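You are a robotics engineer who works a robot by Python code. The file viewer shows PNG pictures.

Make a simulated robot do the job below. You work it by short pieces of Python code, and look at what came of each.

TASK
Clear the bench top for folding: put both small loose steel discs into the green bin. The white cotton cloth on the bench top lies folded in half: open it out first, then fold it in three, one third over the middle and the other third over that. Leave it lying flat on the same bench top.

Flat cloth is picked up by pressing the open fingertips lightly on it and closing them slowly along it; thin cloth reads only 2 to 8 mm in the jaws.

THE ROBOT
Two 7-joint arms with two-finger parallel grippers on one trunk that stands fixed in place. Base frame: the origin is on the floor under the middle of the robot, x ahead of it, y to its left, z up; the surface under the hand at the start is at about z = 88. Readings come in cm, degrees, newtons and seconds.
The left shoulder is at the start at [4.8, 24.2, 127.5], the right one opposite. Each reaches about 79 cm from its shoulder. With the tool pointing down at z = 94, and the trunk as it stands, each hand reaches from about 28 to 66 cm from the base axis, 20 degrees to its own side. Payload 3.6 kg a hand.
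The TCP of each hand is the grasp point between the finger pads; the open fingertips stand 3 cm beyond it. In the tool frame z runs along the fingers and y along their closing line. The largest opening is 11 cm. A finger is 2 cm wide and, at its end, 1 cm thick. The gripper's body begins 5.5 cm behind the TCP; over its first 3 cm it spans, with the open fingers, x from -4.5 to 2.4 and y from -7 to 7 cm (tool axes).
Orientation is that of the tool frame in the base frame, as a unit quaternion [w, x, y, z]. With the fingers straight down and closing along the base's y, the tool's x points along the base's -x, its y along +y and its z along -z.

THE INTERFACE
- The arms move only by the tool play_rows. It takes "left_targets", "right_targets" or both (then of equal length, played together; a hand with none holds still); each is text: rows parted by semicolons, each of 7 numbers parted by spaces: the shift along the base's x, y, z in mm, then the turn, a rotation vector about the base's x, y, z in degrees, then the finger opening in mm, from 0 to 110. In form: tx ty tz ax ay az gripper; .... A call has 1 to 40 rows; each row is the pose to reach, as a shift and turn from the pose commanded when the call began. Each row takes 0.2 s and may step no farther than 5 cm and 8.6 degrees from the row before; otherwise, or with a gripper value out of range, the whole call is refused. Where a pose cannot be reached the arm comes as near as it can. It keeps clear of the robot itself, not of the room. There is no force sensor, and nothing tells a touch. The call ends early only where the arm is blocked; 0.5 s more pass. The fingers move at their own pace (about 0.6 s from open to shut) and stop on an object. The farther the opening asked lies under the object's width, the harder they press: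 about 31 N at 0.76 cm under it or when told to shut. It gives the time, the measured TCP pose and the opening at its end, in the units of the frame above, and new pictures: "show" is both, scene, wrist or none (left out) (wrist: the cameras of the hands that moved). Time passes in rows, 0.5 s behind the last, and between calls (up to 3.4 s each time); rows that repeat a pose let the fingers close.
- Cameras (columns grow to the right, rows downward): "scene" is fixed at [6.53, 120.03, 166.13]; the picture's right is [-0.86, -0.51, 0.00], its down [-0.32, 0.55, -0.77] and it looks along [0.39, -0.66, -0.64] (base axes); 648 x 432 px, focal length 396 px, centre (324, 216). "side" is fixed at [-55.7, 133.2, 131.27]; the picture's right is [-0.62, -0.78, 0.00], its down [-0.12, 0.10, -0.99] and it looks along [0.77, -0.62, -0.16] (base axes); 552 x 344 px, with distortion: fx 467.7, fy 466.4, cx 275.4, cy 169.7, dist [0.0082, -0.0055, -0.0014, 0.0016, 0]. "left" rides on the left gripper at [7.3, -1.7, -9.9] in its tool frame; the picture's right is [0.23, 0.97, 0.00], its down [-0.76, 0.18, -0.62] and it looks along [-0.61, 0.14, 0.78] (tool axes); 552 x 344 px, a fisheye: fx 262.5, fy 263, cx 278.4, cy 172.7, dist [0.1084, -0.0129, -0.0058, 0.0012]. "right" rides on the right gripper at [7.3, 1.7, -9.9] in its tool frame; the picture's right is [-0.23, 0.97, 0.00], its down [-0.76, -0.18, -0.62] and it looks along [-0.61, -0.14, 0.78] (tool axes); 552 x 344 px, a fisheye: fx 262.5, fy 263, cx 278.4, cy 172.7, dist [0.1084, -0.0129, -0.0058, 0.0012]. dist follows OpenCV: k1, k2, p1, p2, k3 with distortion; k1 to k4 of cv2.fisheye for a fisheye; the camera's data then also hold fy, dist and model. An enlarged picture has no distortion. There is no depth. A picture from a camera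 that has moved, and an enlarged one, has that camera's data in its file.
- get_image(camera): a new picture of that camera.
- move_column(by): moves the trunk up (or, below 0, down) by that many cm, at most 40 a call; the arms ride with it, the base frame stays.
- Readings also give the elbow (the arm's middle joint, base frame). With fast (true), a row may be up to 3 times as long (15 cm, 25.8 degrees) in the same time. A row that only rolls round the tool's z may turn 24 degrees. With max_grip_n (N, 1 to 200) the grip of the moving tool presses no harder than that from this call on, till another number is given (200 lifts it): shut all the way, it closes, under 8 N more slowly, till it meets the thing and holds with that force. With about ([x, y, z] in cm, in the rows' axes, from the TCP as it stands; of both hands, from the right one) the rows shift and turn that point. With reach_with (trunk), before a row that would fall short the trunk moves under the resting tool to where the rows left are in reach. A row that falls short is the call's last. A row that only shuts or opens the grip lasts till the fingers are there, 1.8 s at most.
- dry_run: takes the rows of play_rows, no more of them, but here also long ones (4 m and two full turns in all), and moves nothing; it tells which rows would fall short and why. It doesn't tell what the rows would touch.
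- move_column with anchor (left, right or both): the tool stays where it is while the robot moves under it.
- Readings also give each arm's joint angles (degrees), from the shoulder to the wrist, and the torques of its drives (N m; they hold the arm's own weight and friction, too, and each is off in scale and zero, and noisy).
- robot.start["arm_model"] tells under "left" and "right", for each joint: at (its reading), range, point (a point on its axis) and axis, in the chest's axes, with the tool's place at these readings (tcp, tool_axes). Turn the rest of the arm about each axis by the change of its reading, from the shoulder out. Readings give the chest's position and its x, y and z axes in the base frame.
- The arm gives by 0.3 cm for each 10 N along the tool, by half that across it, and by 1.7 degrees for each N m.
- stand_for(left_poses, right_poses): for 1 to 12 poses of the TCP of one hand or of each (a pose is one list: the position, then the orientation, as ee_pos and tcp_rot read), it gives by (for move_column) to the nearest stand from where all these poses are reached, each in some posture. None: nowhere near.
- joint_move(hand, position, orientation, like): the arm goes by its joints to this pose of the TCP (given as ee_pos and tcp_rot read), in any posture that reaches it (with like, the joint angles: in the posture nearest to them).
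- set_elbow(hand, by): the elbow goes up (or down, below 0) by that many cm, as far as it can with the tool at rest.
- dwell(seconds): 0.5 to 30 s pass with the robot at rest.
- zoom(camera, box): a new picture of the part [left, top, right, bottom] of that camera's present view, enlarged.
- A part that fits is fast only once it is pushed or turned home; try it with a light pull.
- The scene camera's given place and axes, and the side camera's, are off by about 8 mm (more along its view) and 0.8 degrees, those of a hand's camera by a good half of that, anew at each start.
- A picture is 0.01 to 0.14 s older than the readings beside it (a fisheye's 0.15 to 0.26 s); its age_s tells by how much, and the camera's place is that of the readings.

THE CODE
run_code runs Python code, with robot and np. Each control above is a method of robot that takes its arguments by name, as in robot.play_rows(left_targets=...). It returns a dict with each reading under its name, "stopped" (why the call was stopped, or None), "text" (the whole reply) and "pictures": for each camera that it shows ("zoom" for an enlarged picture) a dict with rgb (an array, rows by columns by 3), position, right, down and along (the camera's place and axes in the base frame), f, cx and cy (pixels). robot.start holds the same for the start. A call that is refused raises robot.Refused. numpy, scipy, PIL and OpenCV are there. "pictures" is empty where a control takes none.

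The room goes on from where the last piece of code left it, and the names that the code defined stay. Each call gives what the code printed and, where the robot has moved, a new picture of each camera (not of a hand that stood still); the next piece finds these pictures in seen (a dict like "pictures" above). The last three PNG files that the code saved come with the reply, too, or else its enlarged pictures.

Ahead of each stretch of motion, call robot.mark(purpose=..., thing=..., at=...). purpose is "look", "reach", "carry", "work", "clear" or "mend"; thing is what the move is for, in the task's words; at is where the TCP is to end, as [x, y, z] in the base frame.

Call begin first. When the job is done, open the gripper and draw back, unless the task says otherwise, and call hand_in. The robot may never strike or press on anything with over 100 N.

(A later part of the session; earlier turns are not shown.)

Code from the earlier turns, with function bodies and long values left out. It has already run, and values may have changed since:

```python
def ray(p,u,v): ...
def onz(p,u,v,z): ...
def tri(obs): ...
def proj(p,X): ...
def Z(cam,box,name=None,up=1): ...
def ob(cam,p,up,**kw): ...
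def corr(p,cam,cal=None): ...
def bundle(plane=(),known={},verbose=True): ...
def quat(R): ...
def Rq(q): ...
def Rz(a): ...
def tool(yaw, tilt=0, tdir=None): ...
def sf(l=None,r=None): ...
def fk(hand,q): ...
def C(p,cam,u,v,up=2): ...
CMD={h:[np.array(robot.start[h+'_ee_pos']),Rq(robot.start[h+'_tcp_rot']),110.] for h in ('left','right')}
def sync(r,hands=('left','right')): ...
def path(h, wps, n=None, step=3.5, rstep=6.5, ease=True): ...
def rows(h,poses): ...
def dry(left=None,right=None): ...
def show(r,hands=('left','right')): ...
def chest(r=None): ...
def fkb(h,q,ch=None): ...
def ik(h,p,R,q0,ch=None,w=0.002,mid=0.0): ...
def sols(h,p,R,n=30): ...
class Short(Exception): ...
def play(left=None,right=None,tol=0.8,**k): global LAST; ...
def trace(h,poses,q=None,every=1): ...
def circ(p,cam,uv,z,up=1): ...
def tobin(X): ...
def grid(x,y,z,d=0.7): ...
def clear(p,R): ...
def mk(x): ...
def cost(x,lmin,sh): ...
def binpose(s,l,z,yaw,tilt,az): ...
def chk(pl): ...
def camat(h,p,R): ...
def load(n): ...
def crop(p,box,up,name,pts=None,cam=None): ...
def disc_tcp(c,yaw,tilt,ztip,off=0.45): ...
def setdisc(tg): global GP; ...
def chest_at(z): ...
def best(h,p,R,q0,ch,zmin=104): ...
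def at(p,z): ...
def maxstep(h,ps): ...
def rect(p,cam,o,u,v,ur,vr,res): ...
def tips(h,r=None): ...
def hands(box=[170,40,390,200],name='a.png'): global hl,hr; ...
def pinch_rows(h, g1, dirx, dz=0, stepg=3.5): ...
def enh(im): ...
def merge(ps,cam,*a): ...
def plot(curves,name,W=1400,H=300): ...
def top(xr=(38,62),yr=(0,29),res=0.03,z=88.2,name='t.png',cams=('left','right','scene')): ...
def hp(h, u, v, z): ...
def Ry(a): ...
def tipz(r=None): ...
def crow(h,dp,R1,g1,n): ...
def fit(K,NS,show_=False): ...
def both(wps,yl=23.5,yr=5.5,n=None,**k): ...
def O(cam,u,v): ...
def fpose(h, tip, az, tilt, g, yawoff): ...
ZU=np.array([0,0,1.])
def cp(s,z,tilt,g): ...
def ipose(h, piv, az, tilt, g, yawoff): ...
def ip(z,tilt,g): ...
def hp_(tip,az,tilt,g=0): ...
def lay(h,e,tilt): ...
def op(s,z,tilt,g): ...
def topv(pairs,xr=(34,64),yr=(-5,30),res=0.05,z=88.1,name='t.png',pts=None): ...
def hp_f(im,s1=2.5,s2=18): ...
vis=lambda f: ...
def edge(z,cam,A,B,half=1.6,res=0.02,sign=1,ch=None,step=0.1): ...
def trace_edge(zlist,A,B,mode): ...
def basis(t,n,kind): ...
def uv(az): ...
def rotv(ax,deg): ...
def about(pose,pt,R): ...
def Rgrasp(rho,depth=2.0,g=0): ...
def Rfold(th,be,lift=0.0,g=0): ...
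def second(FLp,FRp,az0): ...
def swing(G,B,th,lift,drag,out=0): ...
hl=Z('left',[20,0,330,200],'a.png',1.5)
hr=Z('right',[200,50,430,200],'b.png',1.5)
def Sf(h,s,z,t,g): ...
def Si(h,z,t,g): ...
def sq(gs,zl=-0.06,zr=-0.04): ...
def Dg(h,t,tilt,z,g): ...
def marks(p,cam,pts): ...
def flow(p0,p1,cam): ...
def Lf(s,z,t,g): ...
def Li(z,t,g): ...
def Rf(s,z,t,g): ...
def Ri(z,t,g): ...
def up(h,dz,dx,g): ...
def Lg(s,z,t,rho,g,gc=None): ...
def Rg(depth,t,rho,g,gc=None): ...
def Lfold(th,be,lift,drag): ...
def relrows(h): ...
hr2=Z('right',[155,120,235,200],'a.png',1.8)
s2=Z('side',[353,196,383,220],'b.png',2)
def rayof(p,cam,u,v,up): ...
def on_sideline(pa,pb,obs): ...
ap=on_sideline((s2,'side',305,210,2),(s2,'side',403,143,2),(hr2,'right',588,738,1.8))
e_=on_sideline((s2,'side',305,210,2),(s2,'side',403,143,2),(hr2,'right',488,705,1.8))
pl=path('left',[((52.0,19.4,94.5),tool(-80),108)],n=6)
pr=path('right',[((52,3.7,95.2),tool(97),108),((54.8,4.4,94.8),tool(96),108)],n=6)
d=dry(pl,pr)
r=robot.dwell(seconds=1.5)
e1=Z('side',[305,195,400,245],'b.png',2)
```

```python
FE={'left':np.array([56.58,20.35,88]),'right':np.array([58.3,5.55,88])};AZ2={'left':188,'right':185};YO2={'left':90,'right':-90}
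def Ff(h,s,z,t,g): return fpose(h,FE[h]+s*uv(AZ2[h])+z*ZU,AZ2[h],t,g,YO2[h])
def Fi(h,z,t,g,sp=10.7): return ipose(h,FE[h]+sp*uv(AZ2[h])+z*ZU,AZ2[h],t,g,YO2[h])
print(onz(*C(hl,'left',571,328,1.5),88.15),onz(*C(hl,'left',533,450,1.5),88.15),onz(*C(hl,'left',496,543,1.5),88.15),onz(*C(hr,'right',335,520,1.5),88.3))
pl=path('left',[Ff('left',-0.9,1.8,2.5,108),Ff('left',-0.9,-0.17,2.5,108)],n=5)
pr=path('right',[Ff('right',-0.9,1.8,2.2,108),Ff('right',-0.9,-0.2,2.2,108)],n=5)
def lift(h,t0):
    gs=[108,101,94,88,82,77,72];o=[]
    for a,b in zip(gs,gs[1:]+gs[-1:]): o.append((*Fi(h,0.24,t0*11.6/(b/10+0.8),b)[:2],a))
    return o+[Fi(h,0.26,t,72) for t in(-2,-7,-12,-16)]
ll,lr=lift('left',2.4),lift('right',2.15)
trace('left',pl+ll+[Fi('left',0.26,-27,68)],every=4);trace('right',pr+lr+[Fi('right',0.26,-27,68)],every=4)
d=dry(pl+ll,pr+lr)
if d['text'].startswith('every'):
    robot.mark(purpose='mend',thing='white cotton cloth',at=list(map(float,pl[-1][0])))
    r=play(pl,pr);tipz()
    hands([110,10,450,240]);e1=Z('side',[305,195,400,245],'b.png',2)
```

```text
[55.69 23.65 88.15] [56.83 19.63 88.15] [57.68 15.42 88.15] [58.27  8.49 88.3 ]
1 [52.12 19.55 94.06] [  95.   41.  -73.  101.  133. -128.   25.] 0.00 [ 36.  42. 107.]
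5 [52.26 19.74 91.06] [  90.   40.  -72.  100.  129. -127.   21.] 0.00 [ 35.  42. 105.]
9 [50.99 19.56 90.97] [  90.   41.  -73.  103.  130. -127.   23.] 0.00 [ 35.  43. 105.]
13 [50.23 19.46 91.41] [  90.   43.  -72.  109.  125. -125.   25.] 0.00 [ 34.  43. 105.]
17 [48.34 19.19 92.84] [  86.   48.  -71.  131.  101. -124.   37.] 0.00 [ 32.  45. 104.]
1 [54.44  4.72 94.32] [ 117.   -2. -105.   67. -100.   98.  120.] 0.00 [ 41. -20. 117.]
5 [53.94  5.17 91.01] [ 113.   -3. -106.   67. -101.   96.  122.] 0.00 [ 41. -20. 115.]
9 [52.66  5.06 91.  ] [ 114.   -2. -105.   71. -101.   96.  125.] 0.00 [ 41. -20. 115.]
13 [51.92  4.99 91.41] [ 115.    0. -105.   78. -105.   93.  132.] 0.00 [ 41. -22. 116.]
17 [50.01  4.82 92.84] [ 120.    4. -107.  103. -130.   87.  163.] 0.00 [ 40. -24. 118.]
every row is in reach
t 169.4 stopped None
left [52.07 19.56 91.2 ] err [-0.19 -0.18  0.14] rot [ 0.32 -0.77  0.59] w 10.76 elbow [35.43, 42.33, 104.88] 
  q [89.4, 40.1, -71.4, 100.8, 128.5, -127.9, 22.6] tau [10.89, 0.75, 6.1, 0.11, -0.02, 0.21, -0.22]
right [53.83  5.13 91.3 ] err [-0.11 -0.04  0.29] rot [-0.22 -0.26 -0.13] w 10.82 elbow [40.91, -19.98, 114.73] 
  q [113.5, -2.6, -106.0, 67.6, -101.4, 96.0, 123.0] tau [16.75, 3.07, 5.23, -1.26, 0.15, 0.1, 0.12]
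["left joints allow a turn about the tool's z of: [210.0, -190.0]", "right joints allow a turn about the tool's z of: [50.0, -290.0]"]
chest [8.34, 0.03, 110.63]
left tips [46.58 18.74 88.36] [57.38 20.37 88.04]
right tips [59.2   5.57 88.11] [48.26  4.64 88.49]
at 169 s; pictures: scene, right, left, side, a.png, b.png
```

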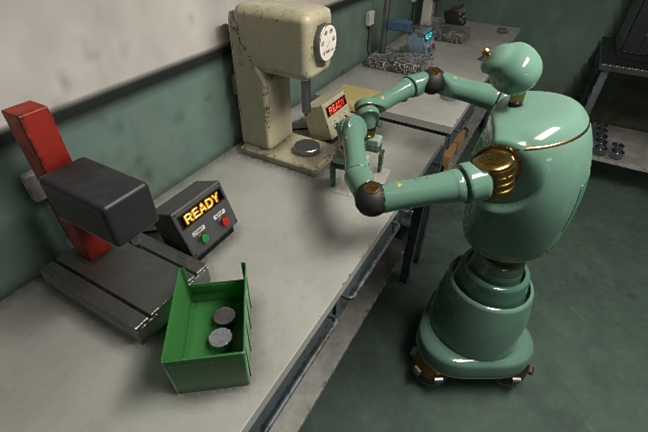

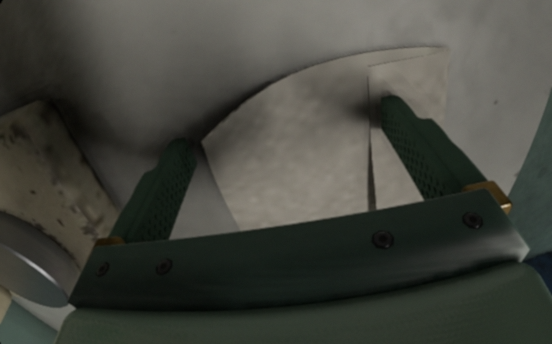

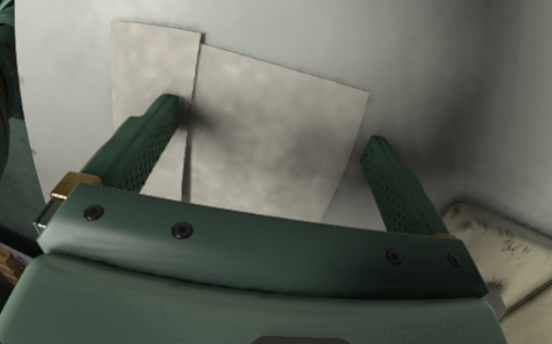

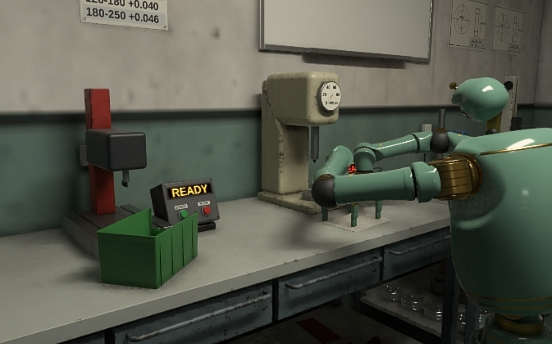

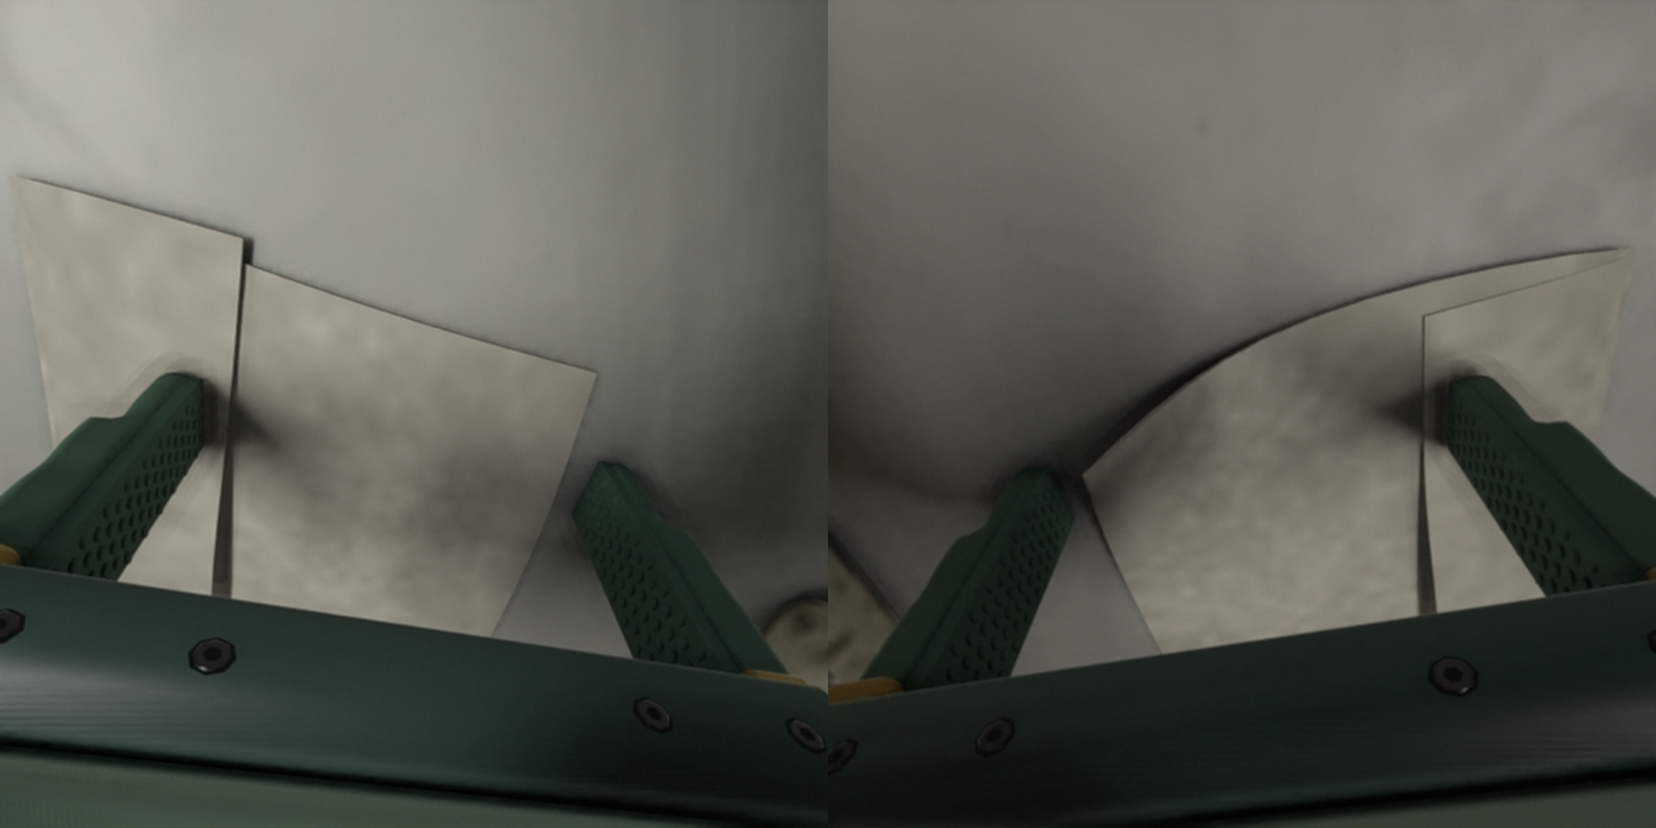

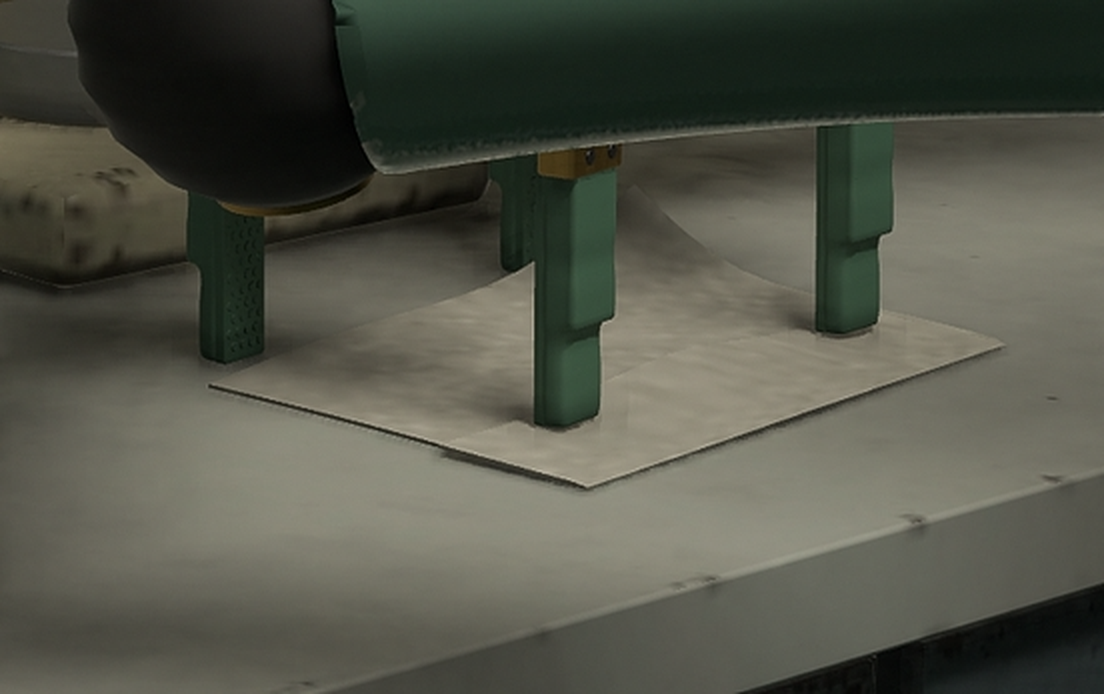

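```python
robot.mark(purpose='work',thing='white cotton cloth',at=list(map(float,ll[-1][0])))
r=play(ll,lr);tipz()
hands([130,10,430,230]);e1=Z('side',[305,195,400,245],'b.png',2)
```

```text
t 173.8 stopped None
left [49.3  19.25 92.5 ] err [-0.05 -0.08  0.14] rot [-0.02 -0.3   0.43] w 7.19 elbow [33.33, 44.67, 104.97] 
  q [87.9, 45.9, -70.9, 122.0, 111.7, -123.8, 32.2] tau [9.8, 0.25, 5.89, -0.38, -0.35, -0.08, -0.09]
right [51.03  4.82 92.49] err [-0.   -0.09  0.13] rot [ 0.2  -0.02  0.02] w 7.19 elbow [40.59, -23.62, 117.6] 
  q [118.5, 3.6, -106.0, 93.2, -116.7, 86.1, 150.1] tau [15.45, 2.56, 6.55, -2.48, -0.31, -0.38, 0.06]
["left joints allow a turn about the tool's z of: [220.0, -140.0]", "right joints allow a turn about the tool's z of: [50.0, -320.0]"]
chest [8.34, 0.02, 110.62]
left tips [46.64 18.85 88.59] [53.62 19.89 90.65]
right tips [55.37  5.21 90.62] [48.34  4.6  88.59]
at 174 s; pictures: scene, right, left, side, a.png, b.png
```

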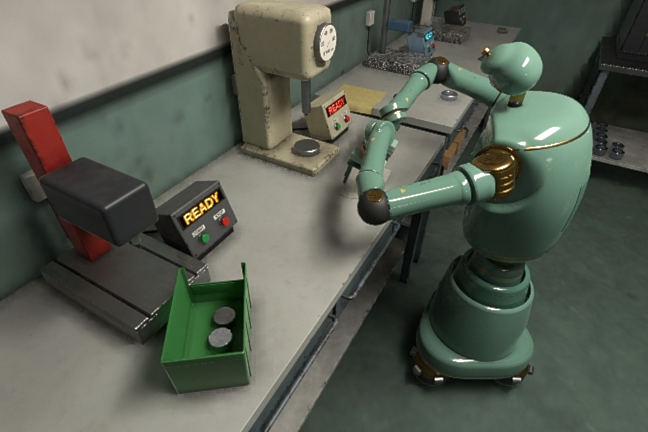

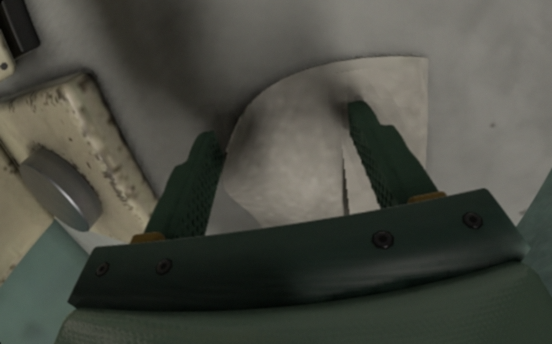

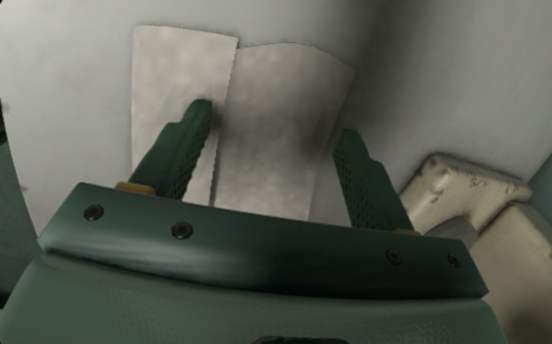

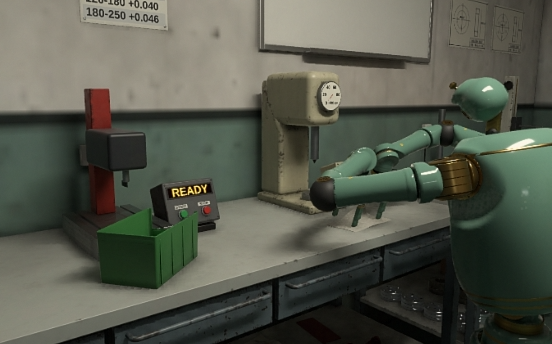

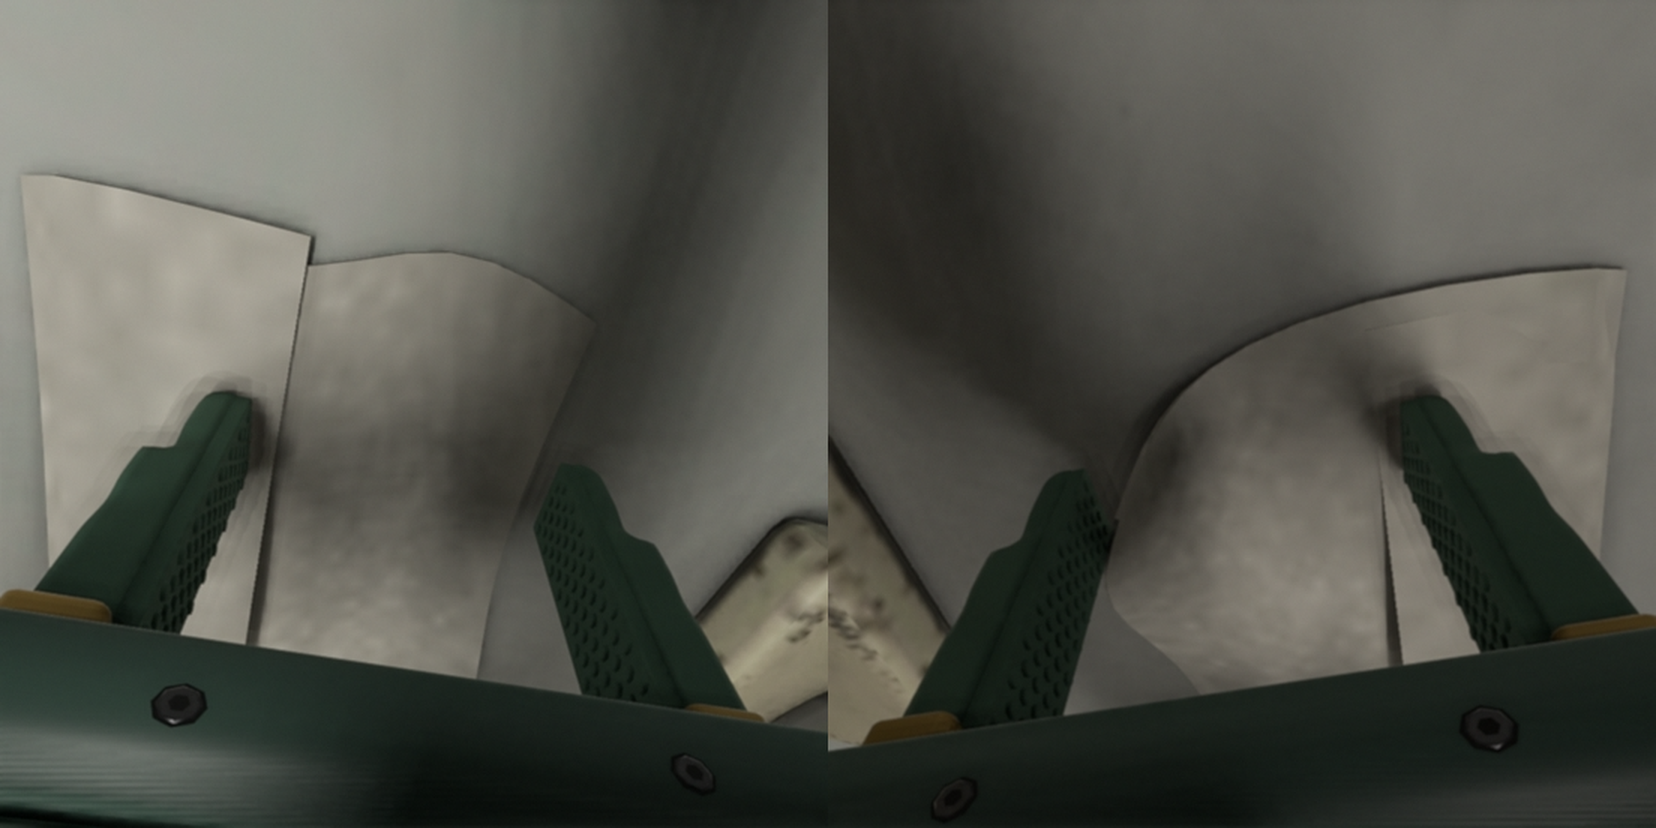

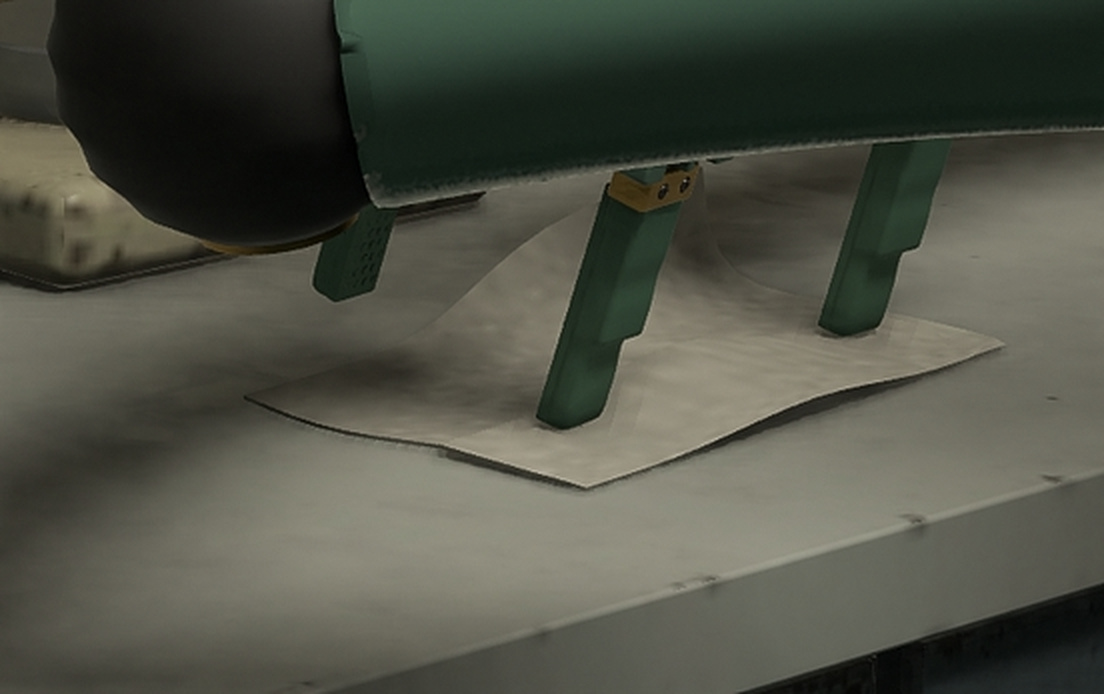

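```python
topv([(hl,'left'),(hr,'right')],name='t.png')
print('FL',onz(*C(hl,'left',596,322,1.5),88.15),onz(*C(e1,'side',244,397),88.15))
print('edge',[onz(*C(hl,'left',u,v,1.5),88.15).round(2) for u,v in[(560,405),(516,520),(492,600),(478,675)]])
print('side',[onz(*C(hl,'left',u,v,1.5),88.15).round(2) for u,v in[(550,290),(500,264),(450,252),(400,255),(310,266),(22,176)]])
sc=Z('scene',[325,150,410,215],'c.png',1.6)
```

```text
FL [54.34 23.6  88.15] [54.19 23.68 88.15]
edge [array([54.6 , 21.37, 88.15]), array([55.25, 17.57, 88.15]), array([56.09, 14.23, 88.15]), array([57.47, 10.31, 88.15])]
side [array([52.7 , 23.89, 88.15]), array([51.21, 24.02, 88.15]), array([49.98, 23.88, 88.15]), array([48.93, 23.49, 88.15]), array([47.18, 22.71, 88.15]), array([42.15, 22.62, 88.15])]
at 174 s; pictures: t.png, c.png
```

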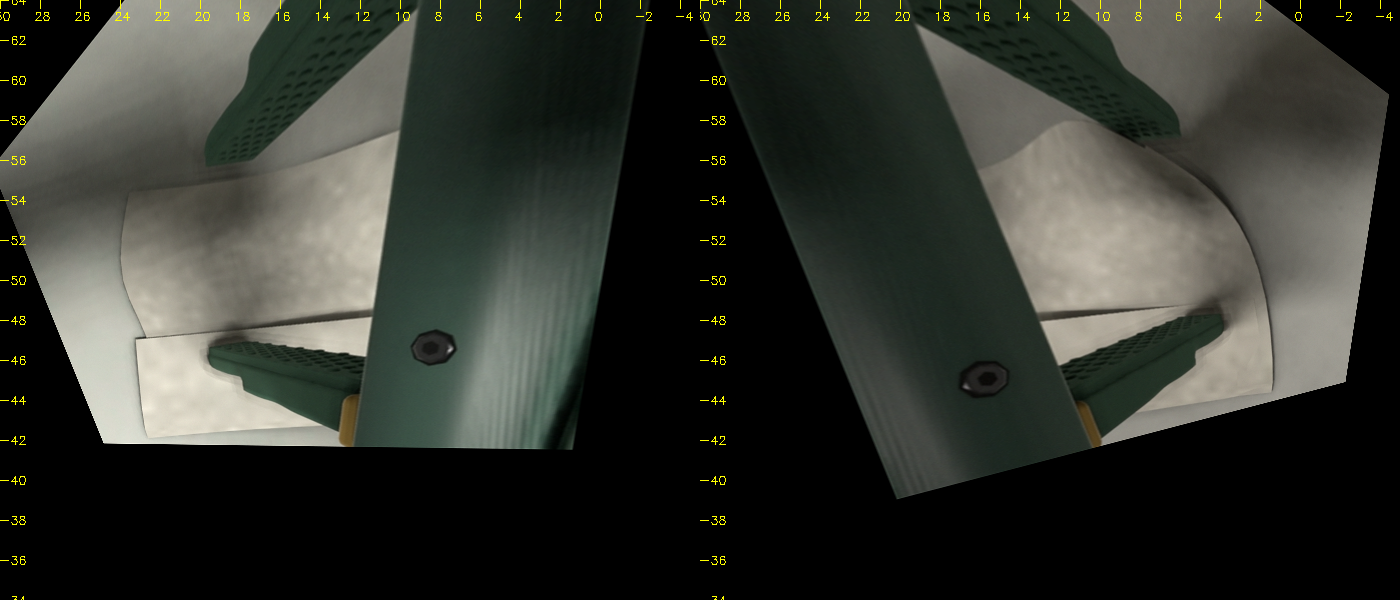

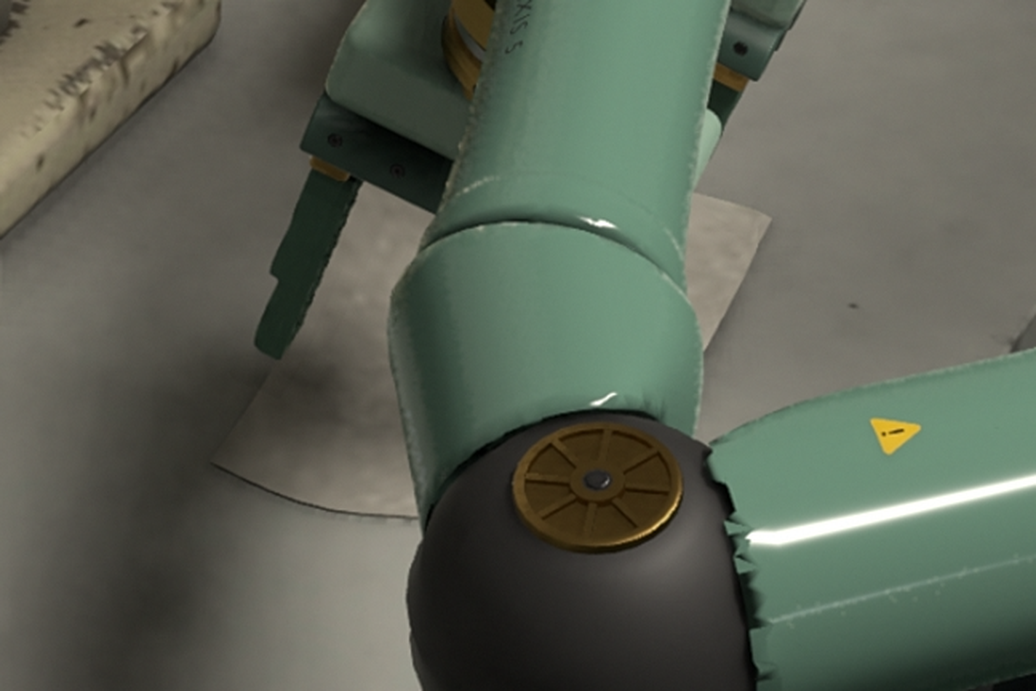

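```python
FLn=np.array([54.28,23.62,88]);aF=223;UF=uv(aF)
def Li(z,t,g): return ipose('left',FLn+4.15*UF+z*ZU,aF,t,g,90)
p,R,g=CMD['left']
pl=path('left',[(p+np.array([0.6,0.3,1.3]),rotv(uv(188+90),-5)@R,72),Lf(-0.9,2.0,2.8,43),Lf(-0.9,-0.17,2.9,43)],n=11)
pl=[(p,R,g) for (p,R,_),g in zip(pl,[72,72,72,66,58,50]+[43]*5)]
print([round(min((p+R@np.array([0,s*(g/20+.4),3]))[2] for s in(1,-1))-88,2) for p,R,g in pl]);print(maxstep('left',pl));d=dry(pl,None)
if d['text'].startswith('every'):
    robot.mark(purpose='mend',thing='white cotton cloth',at=list(map(float,pl[-1][0])))
    r=play(pl,None);tipz()
    hands([150,10,420,220]);e1=Z('side',[305,195,400,245],'b.png',2)
    zl=Z('left',[30,0,400,240]);topv([(zl,'left')],name='t.png')
```

```text
[np.float64(1.48), np.float64(1.99), np.float64(2.12), np.float64(2.29), np.float64(2.43), np.float64(2.49), np.float64(2.38), np.float64(2.21), np.float64(2.06), np.float64(1.64), np.float64(-0.19)]
(np.float64(1.8320580021329493), np.float64(8.195770829921633))
every row is in reach
t 176.4 stopped None
left [53.45 22.84 91.1 ] err [-0.03 -0.03  0.17] rot [ 0.25 -0.36  0.33] w 4.36 elbow [33.98, 44.34, 106.44] 
  q [92.1, 44.6, -75.2, 97.8, 126.9, -120.8, 46.7] tau [9.9, 1.49, 5.42, 0.08, 0.32, 0.2, -0.12]
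["left joints allow a turn about the tool's z of: [240.0, -160.0]"]
chest [8.21, -0.05, 110.88]
left tips [51.72 21.2  88.2 ] [55.   24.3  88.01]
right tips [55.4   5.19 90.6 ] [48.37  4.58 88.59]
at 176 s; pictures: scene, left, side, a.png, b.png, t.png
```

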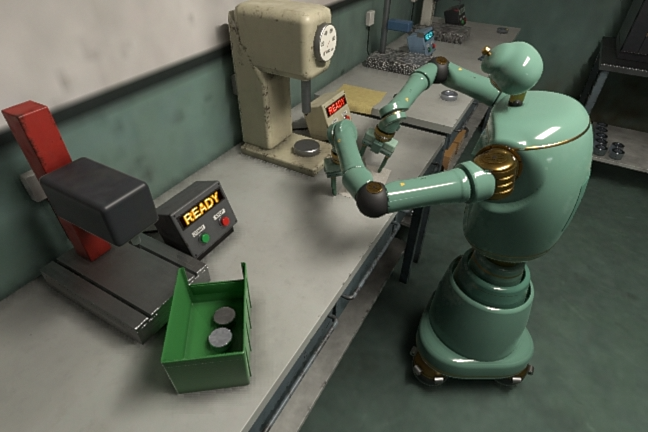

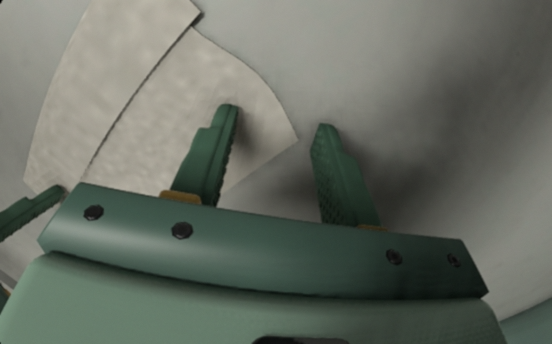

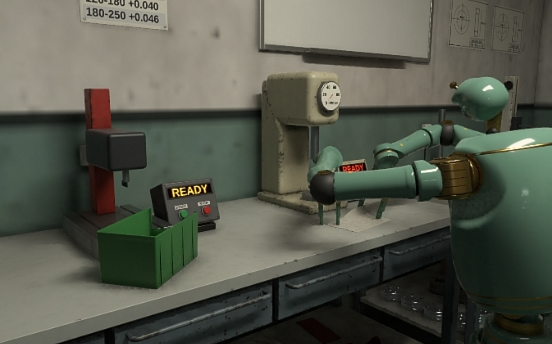

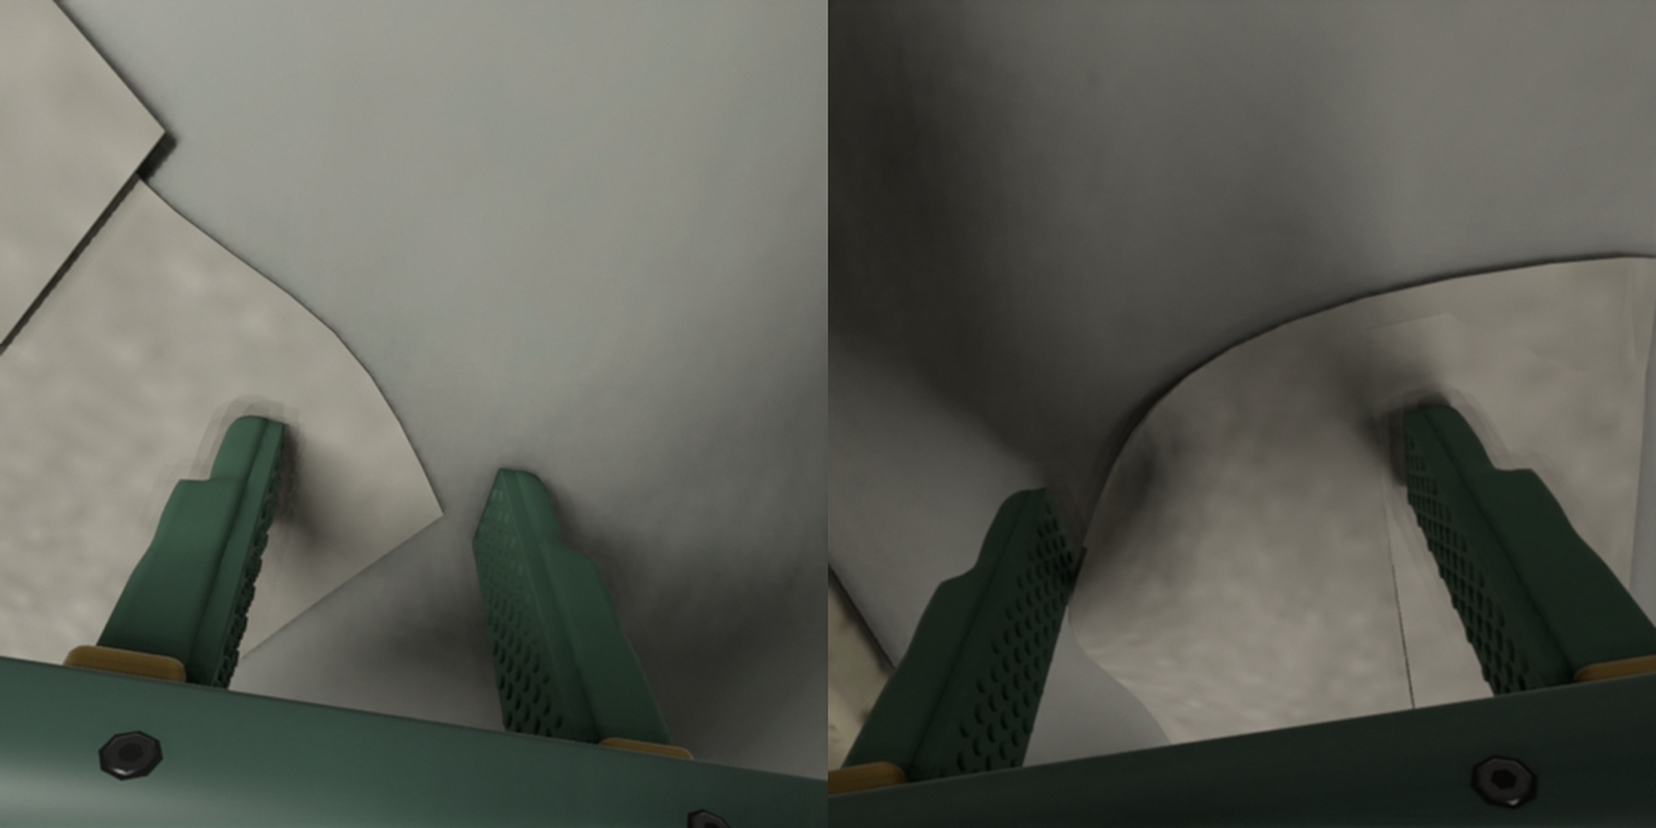

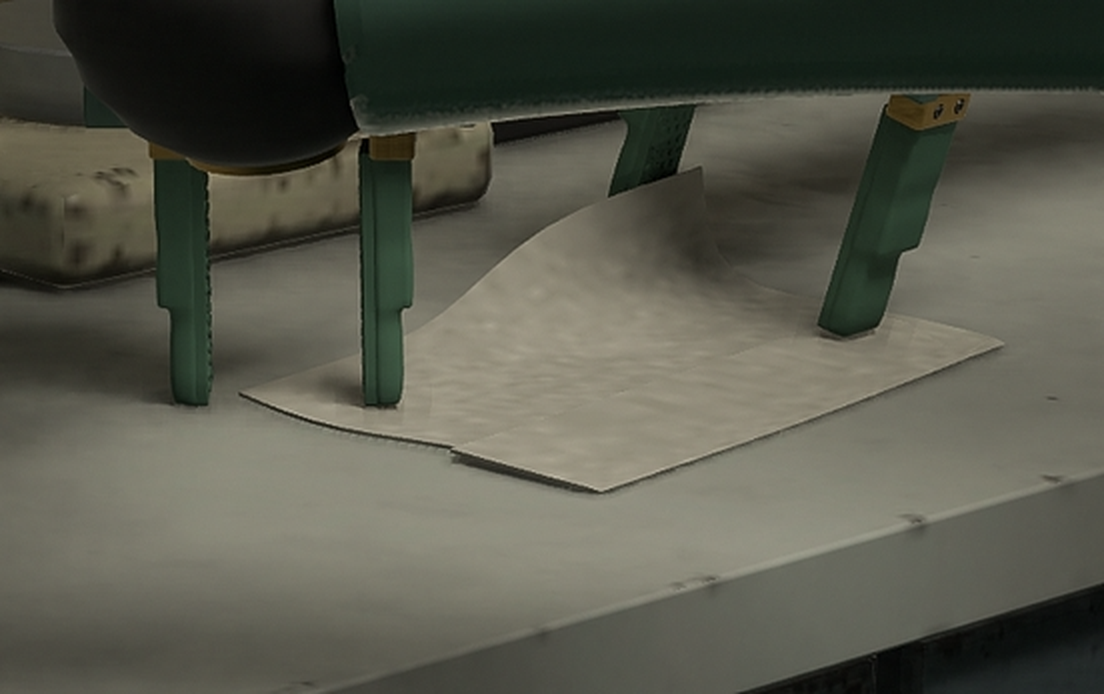

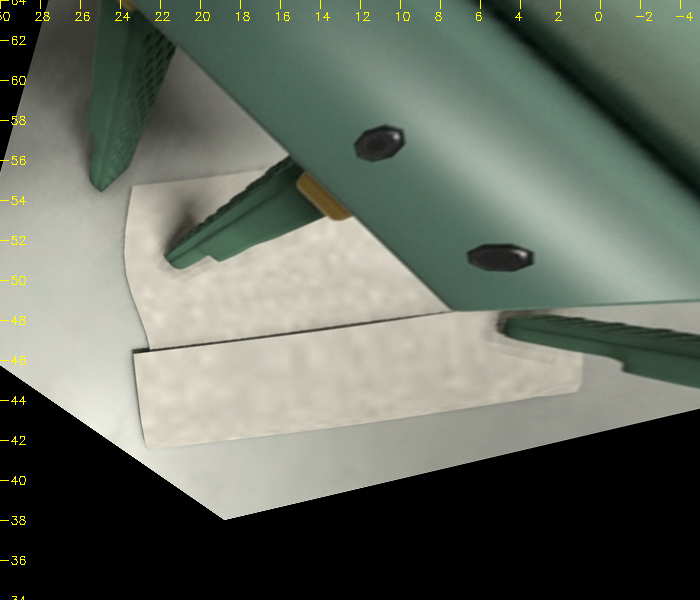

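```python
gl_=[43,39,35,31,28,25]
pl=[(*Li(0.05,3.0+0.14*i,gl_[i+1])[:2],gl_[i]) for i in range(5)]+[Li(0.05,3.6,25),Li(0.06,-4.4,25),Li(0.08,-12,25),Li(0.1,-20,25)]
print(maxstep('left',pl));d=dry(pl,None)
if d['text'].startswith('every'):
    robot.mark(purpose='work',thing='white cotton cloth',at=list(map(float,pl[-1][0])))
    r=play(pl,None);tipz()
    hands([170,30,400,200]);e1=Z('side',[310,195,395,245],'b.png',2)
```

```text
(np.float64(0.5135698008944184), np.float64(8.0))
every row is in reach
t 178.9 stopped None
left [51.88 21.35 91.81] err [-0.02 -0.05  0.19] rot [-0.16 -0.49  0.51] w 2.44 elbow [35.3, 43.17, 108.21] 
  q [97.4, 42.7, -84.4, 114.2, 112.4, -126.1, 67.1] tau [10.48, -0.37, 5.41, -0.87, -0.02, -0.07, -0.04]
["left joints allow a turn about the tool's z of: [250.0, -110.0]"]
chest [8.2, -0.02, 110.87]
left tips [51.77 21.21 88.55] [53.53 22.89 89.45]
right tips [55.38  5.25 90.6 ] [48.35  4.61 88.59]
at 179 s; pictures: scene, left, side, a.png, b.png
```

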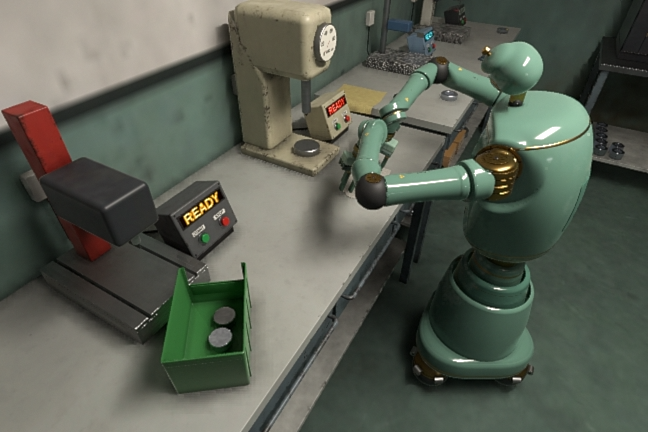

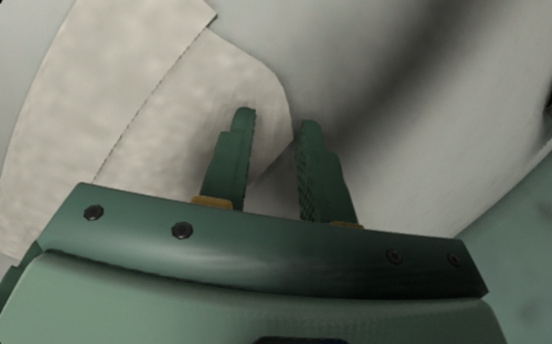

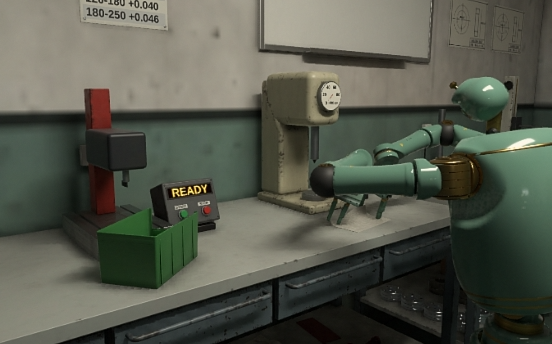

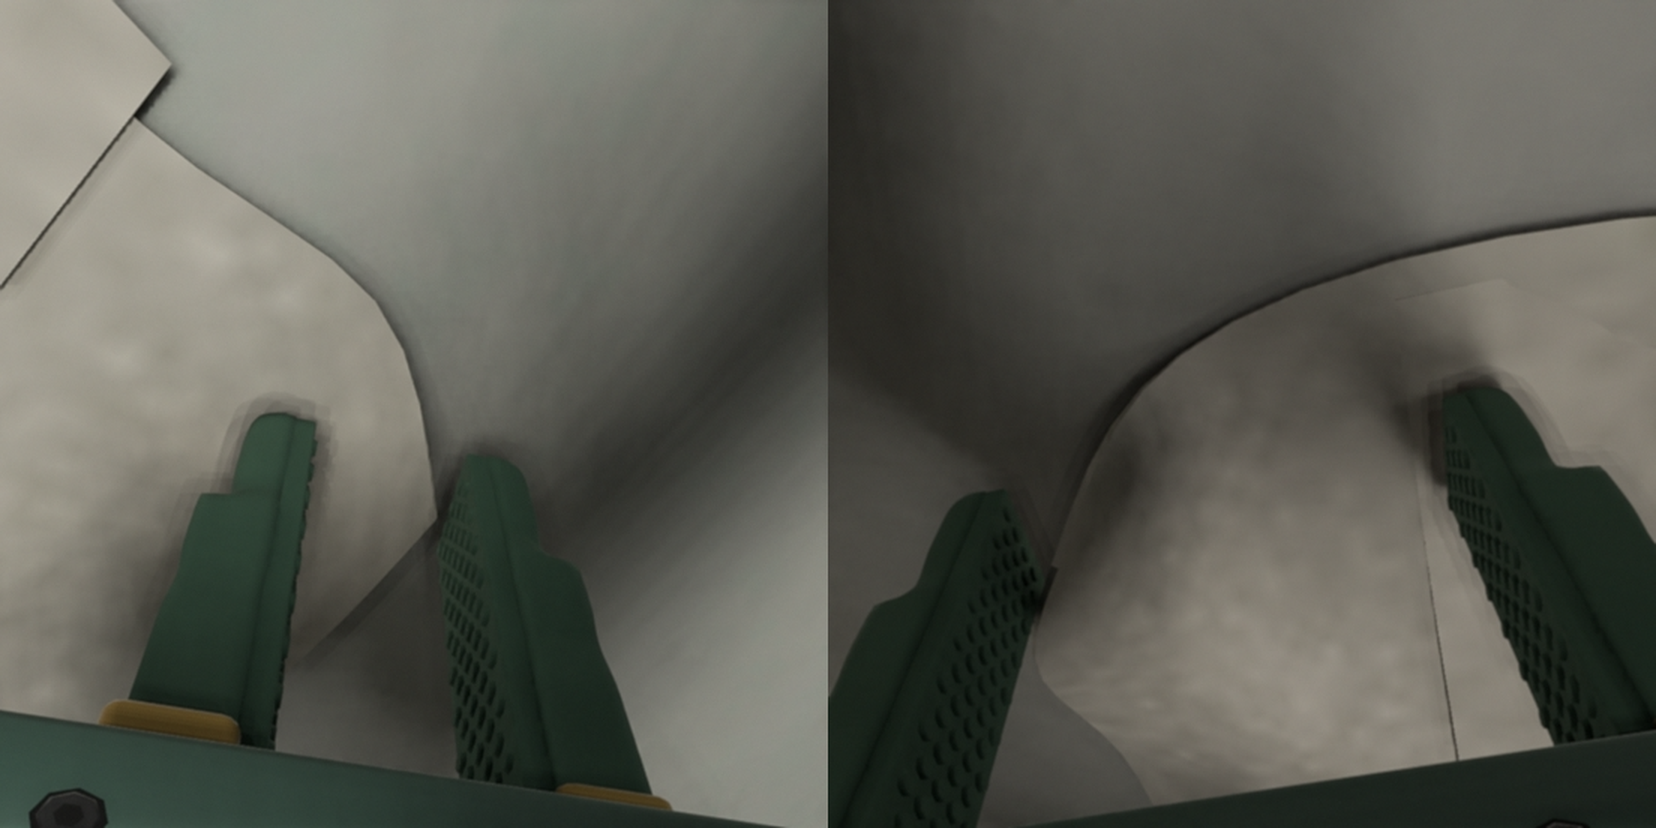

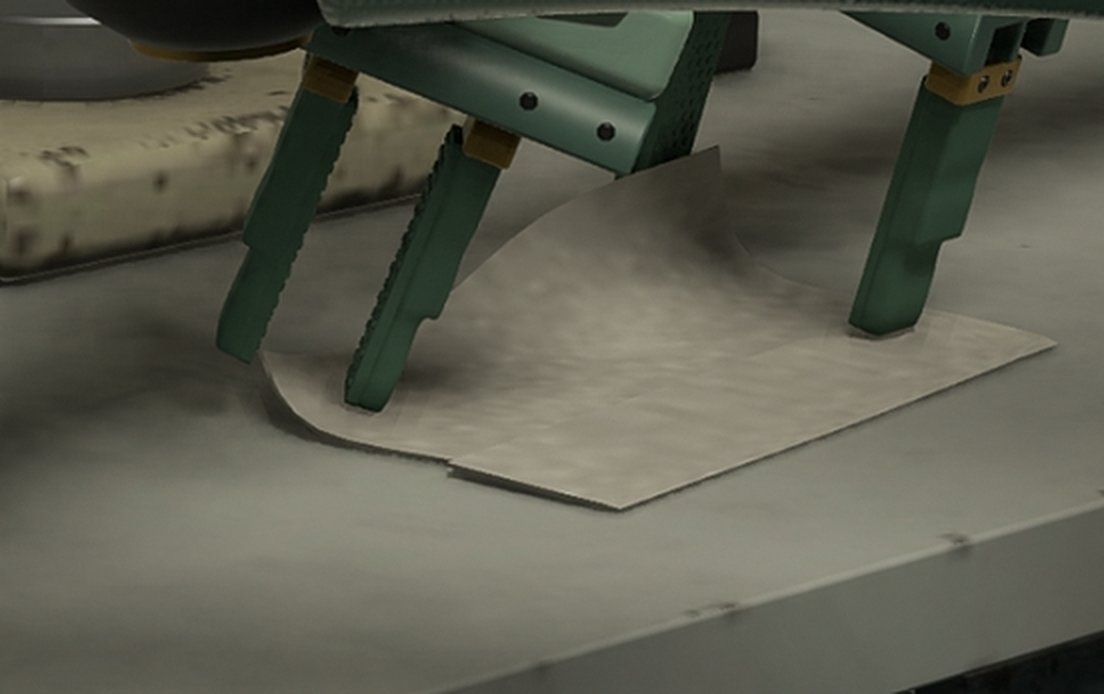

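```python
pl=[Lf(1.42,1.62,-18,25),Lf(1.75,1.95,-12,25),Lf(2.05,2.15,-5,25),Lf(2.3,2.15,2,25),Lf(2.5,2.05,7,25)]
d=dry(pl,None)
if d['text'].startswith('every'):
    r=play(pl,None);tipz()
    hands([170,30,400,200]);e1=Z('side',[310,195,395,245],'b.png',2)
    zl=Z('left',[30,0,400,240]);zr=Z('right',[170,20,520,260]);topv([(zl,'left'),(zr,'right')],name='t.png')
```

```text
every row is in reach
t 180.2 stopped None
left [51.79 21.26 93.15] err [-0.02 -0.06 -0.03] rot [ 0.24 -0.36  0.65] w 2.45 elbow [34.27, 44.02, 107.78] 
  q [95.4, 44.6, -75.7, 99.8, 134.6, -122.0, 50.9] tau [11.64, 0.28, 7.23, -0.43, 0.29, 0.26, -0.09]
["left joints allow a turn about the tool's z of: [250.0, -160.0]"]
chest [8.37, -0.02, 110.51]
left tips [50.61 20.13 90.32] [52.48 21.91 90.02]
right tips [55.41  5.24 90.59] [48.38  4.6  88.58]
at 180 s; pictures: scene, left, side, a.png, b.png, t.png
```

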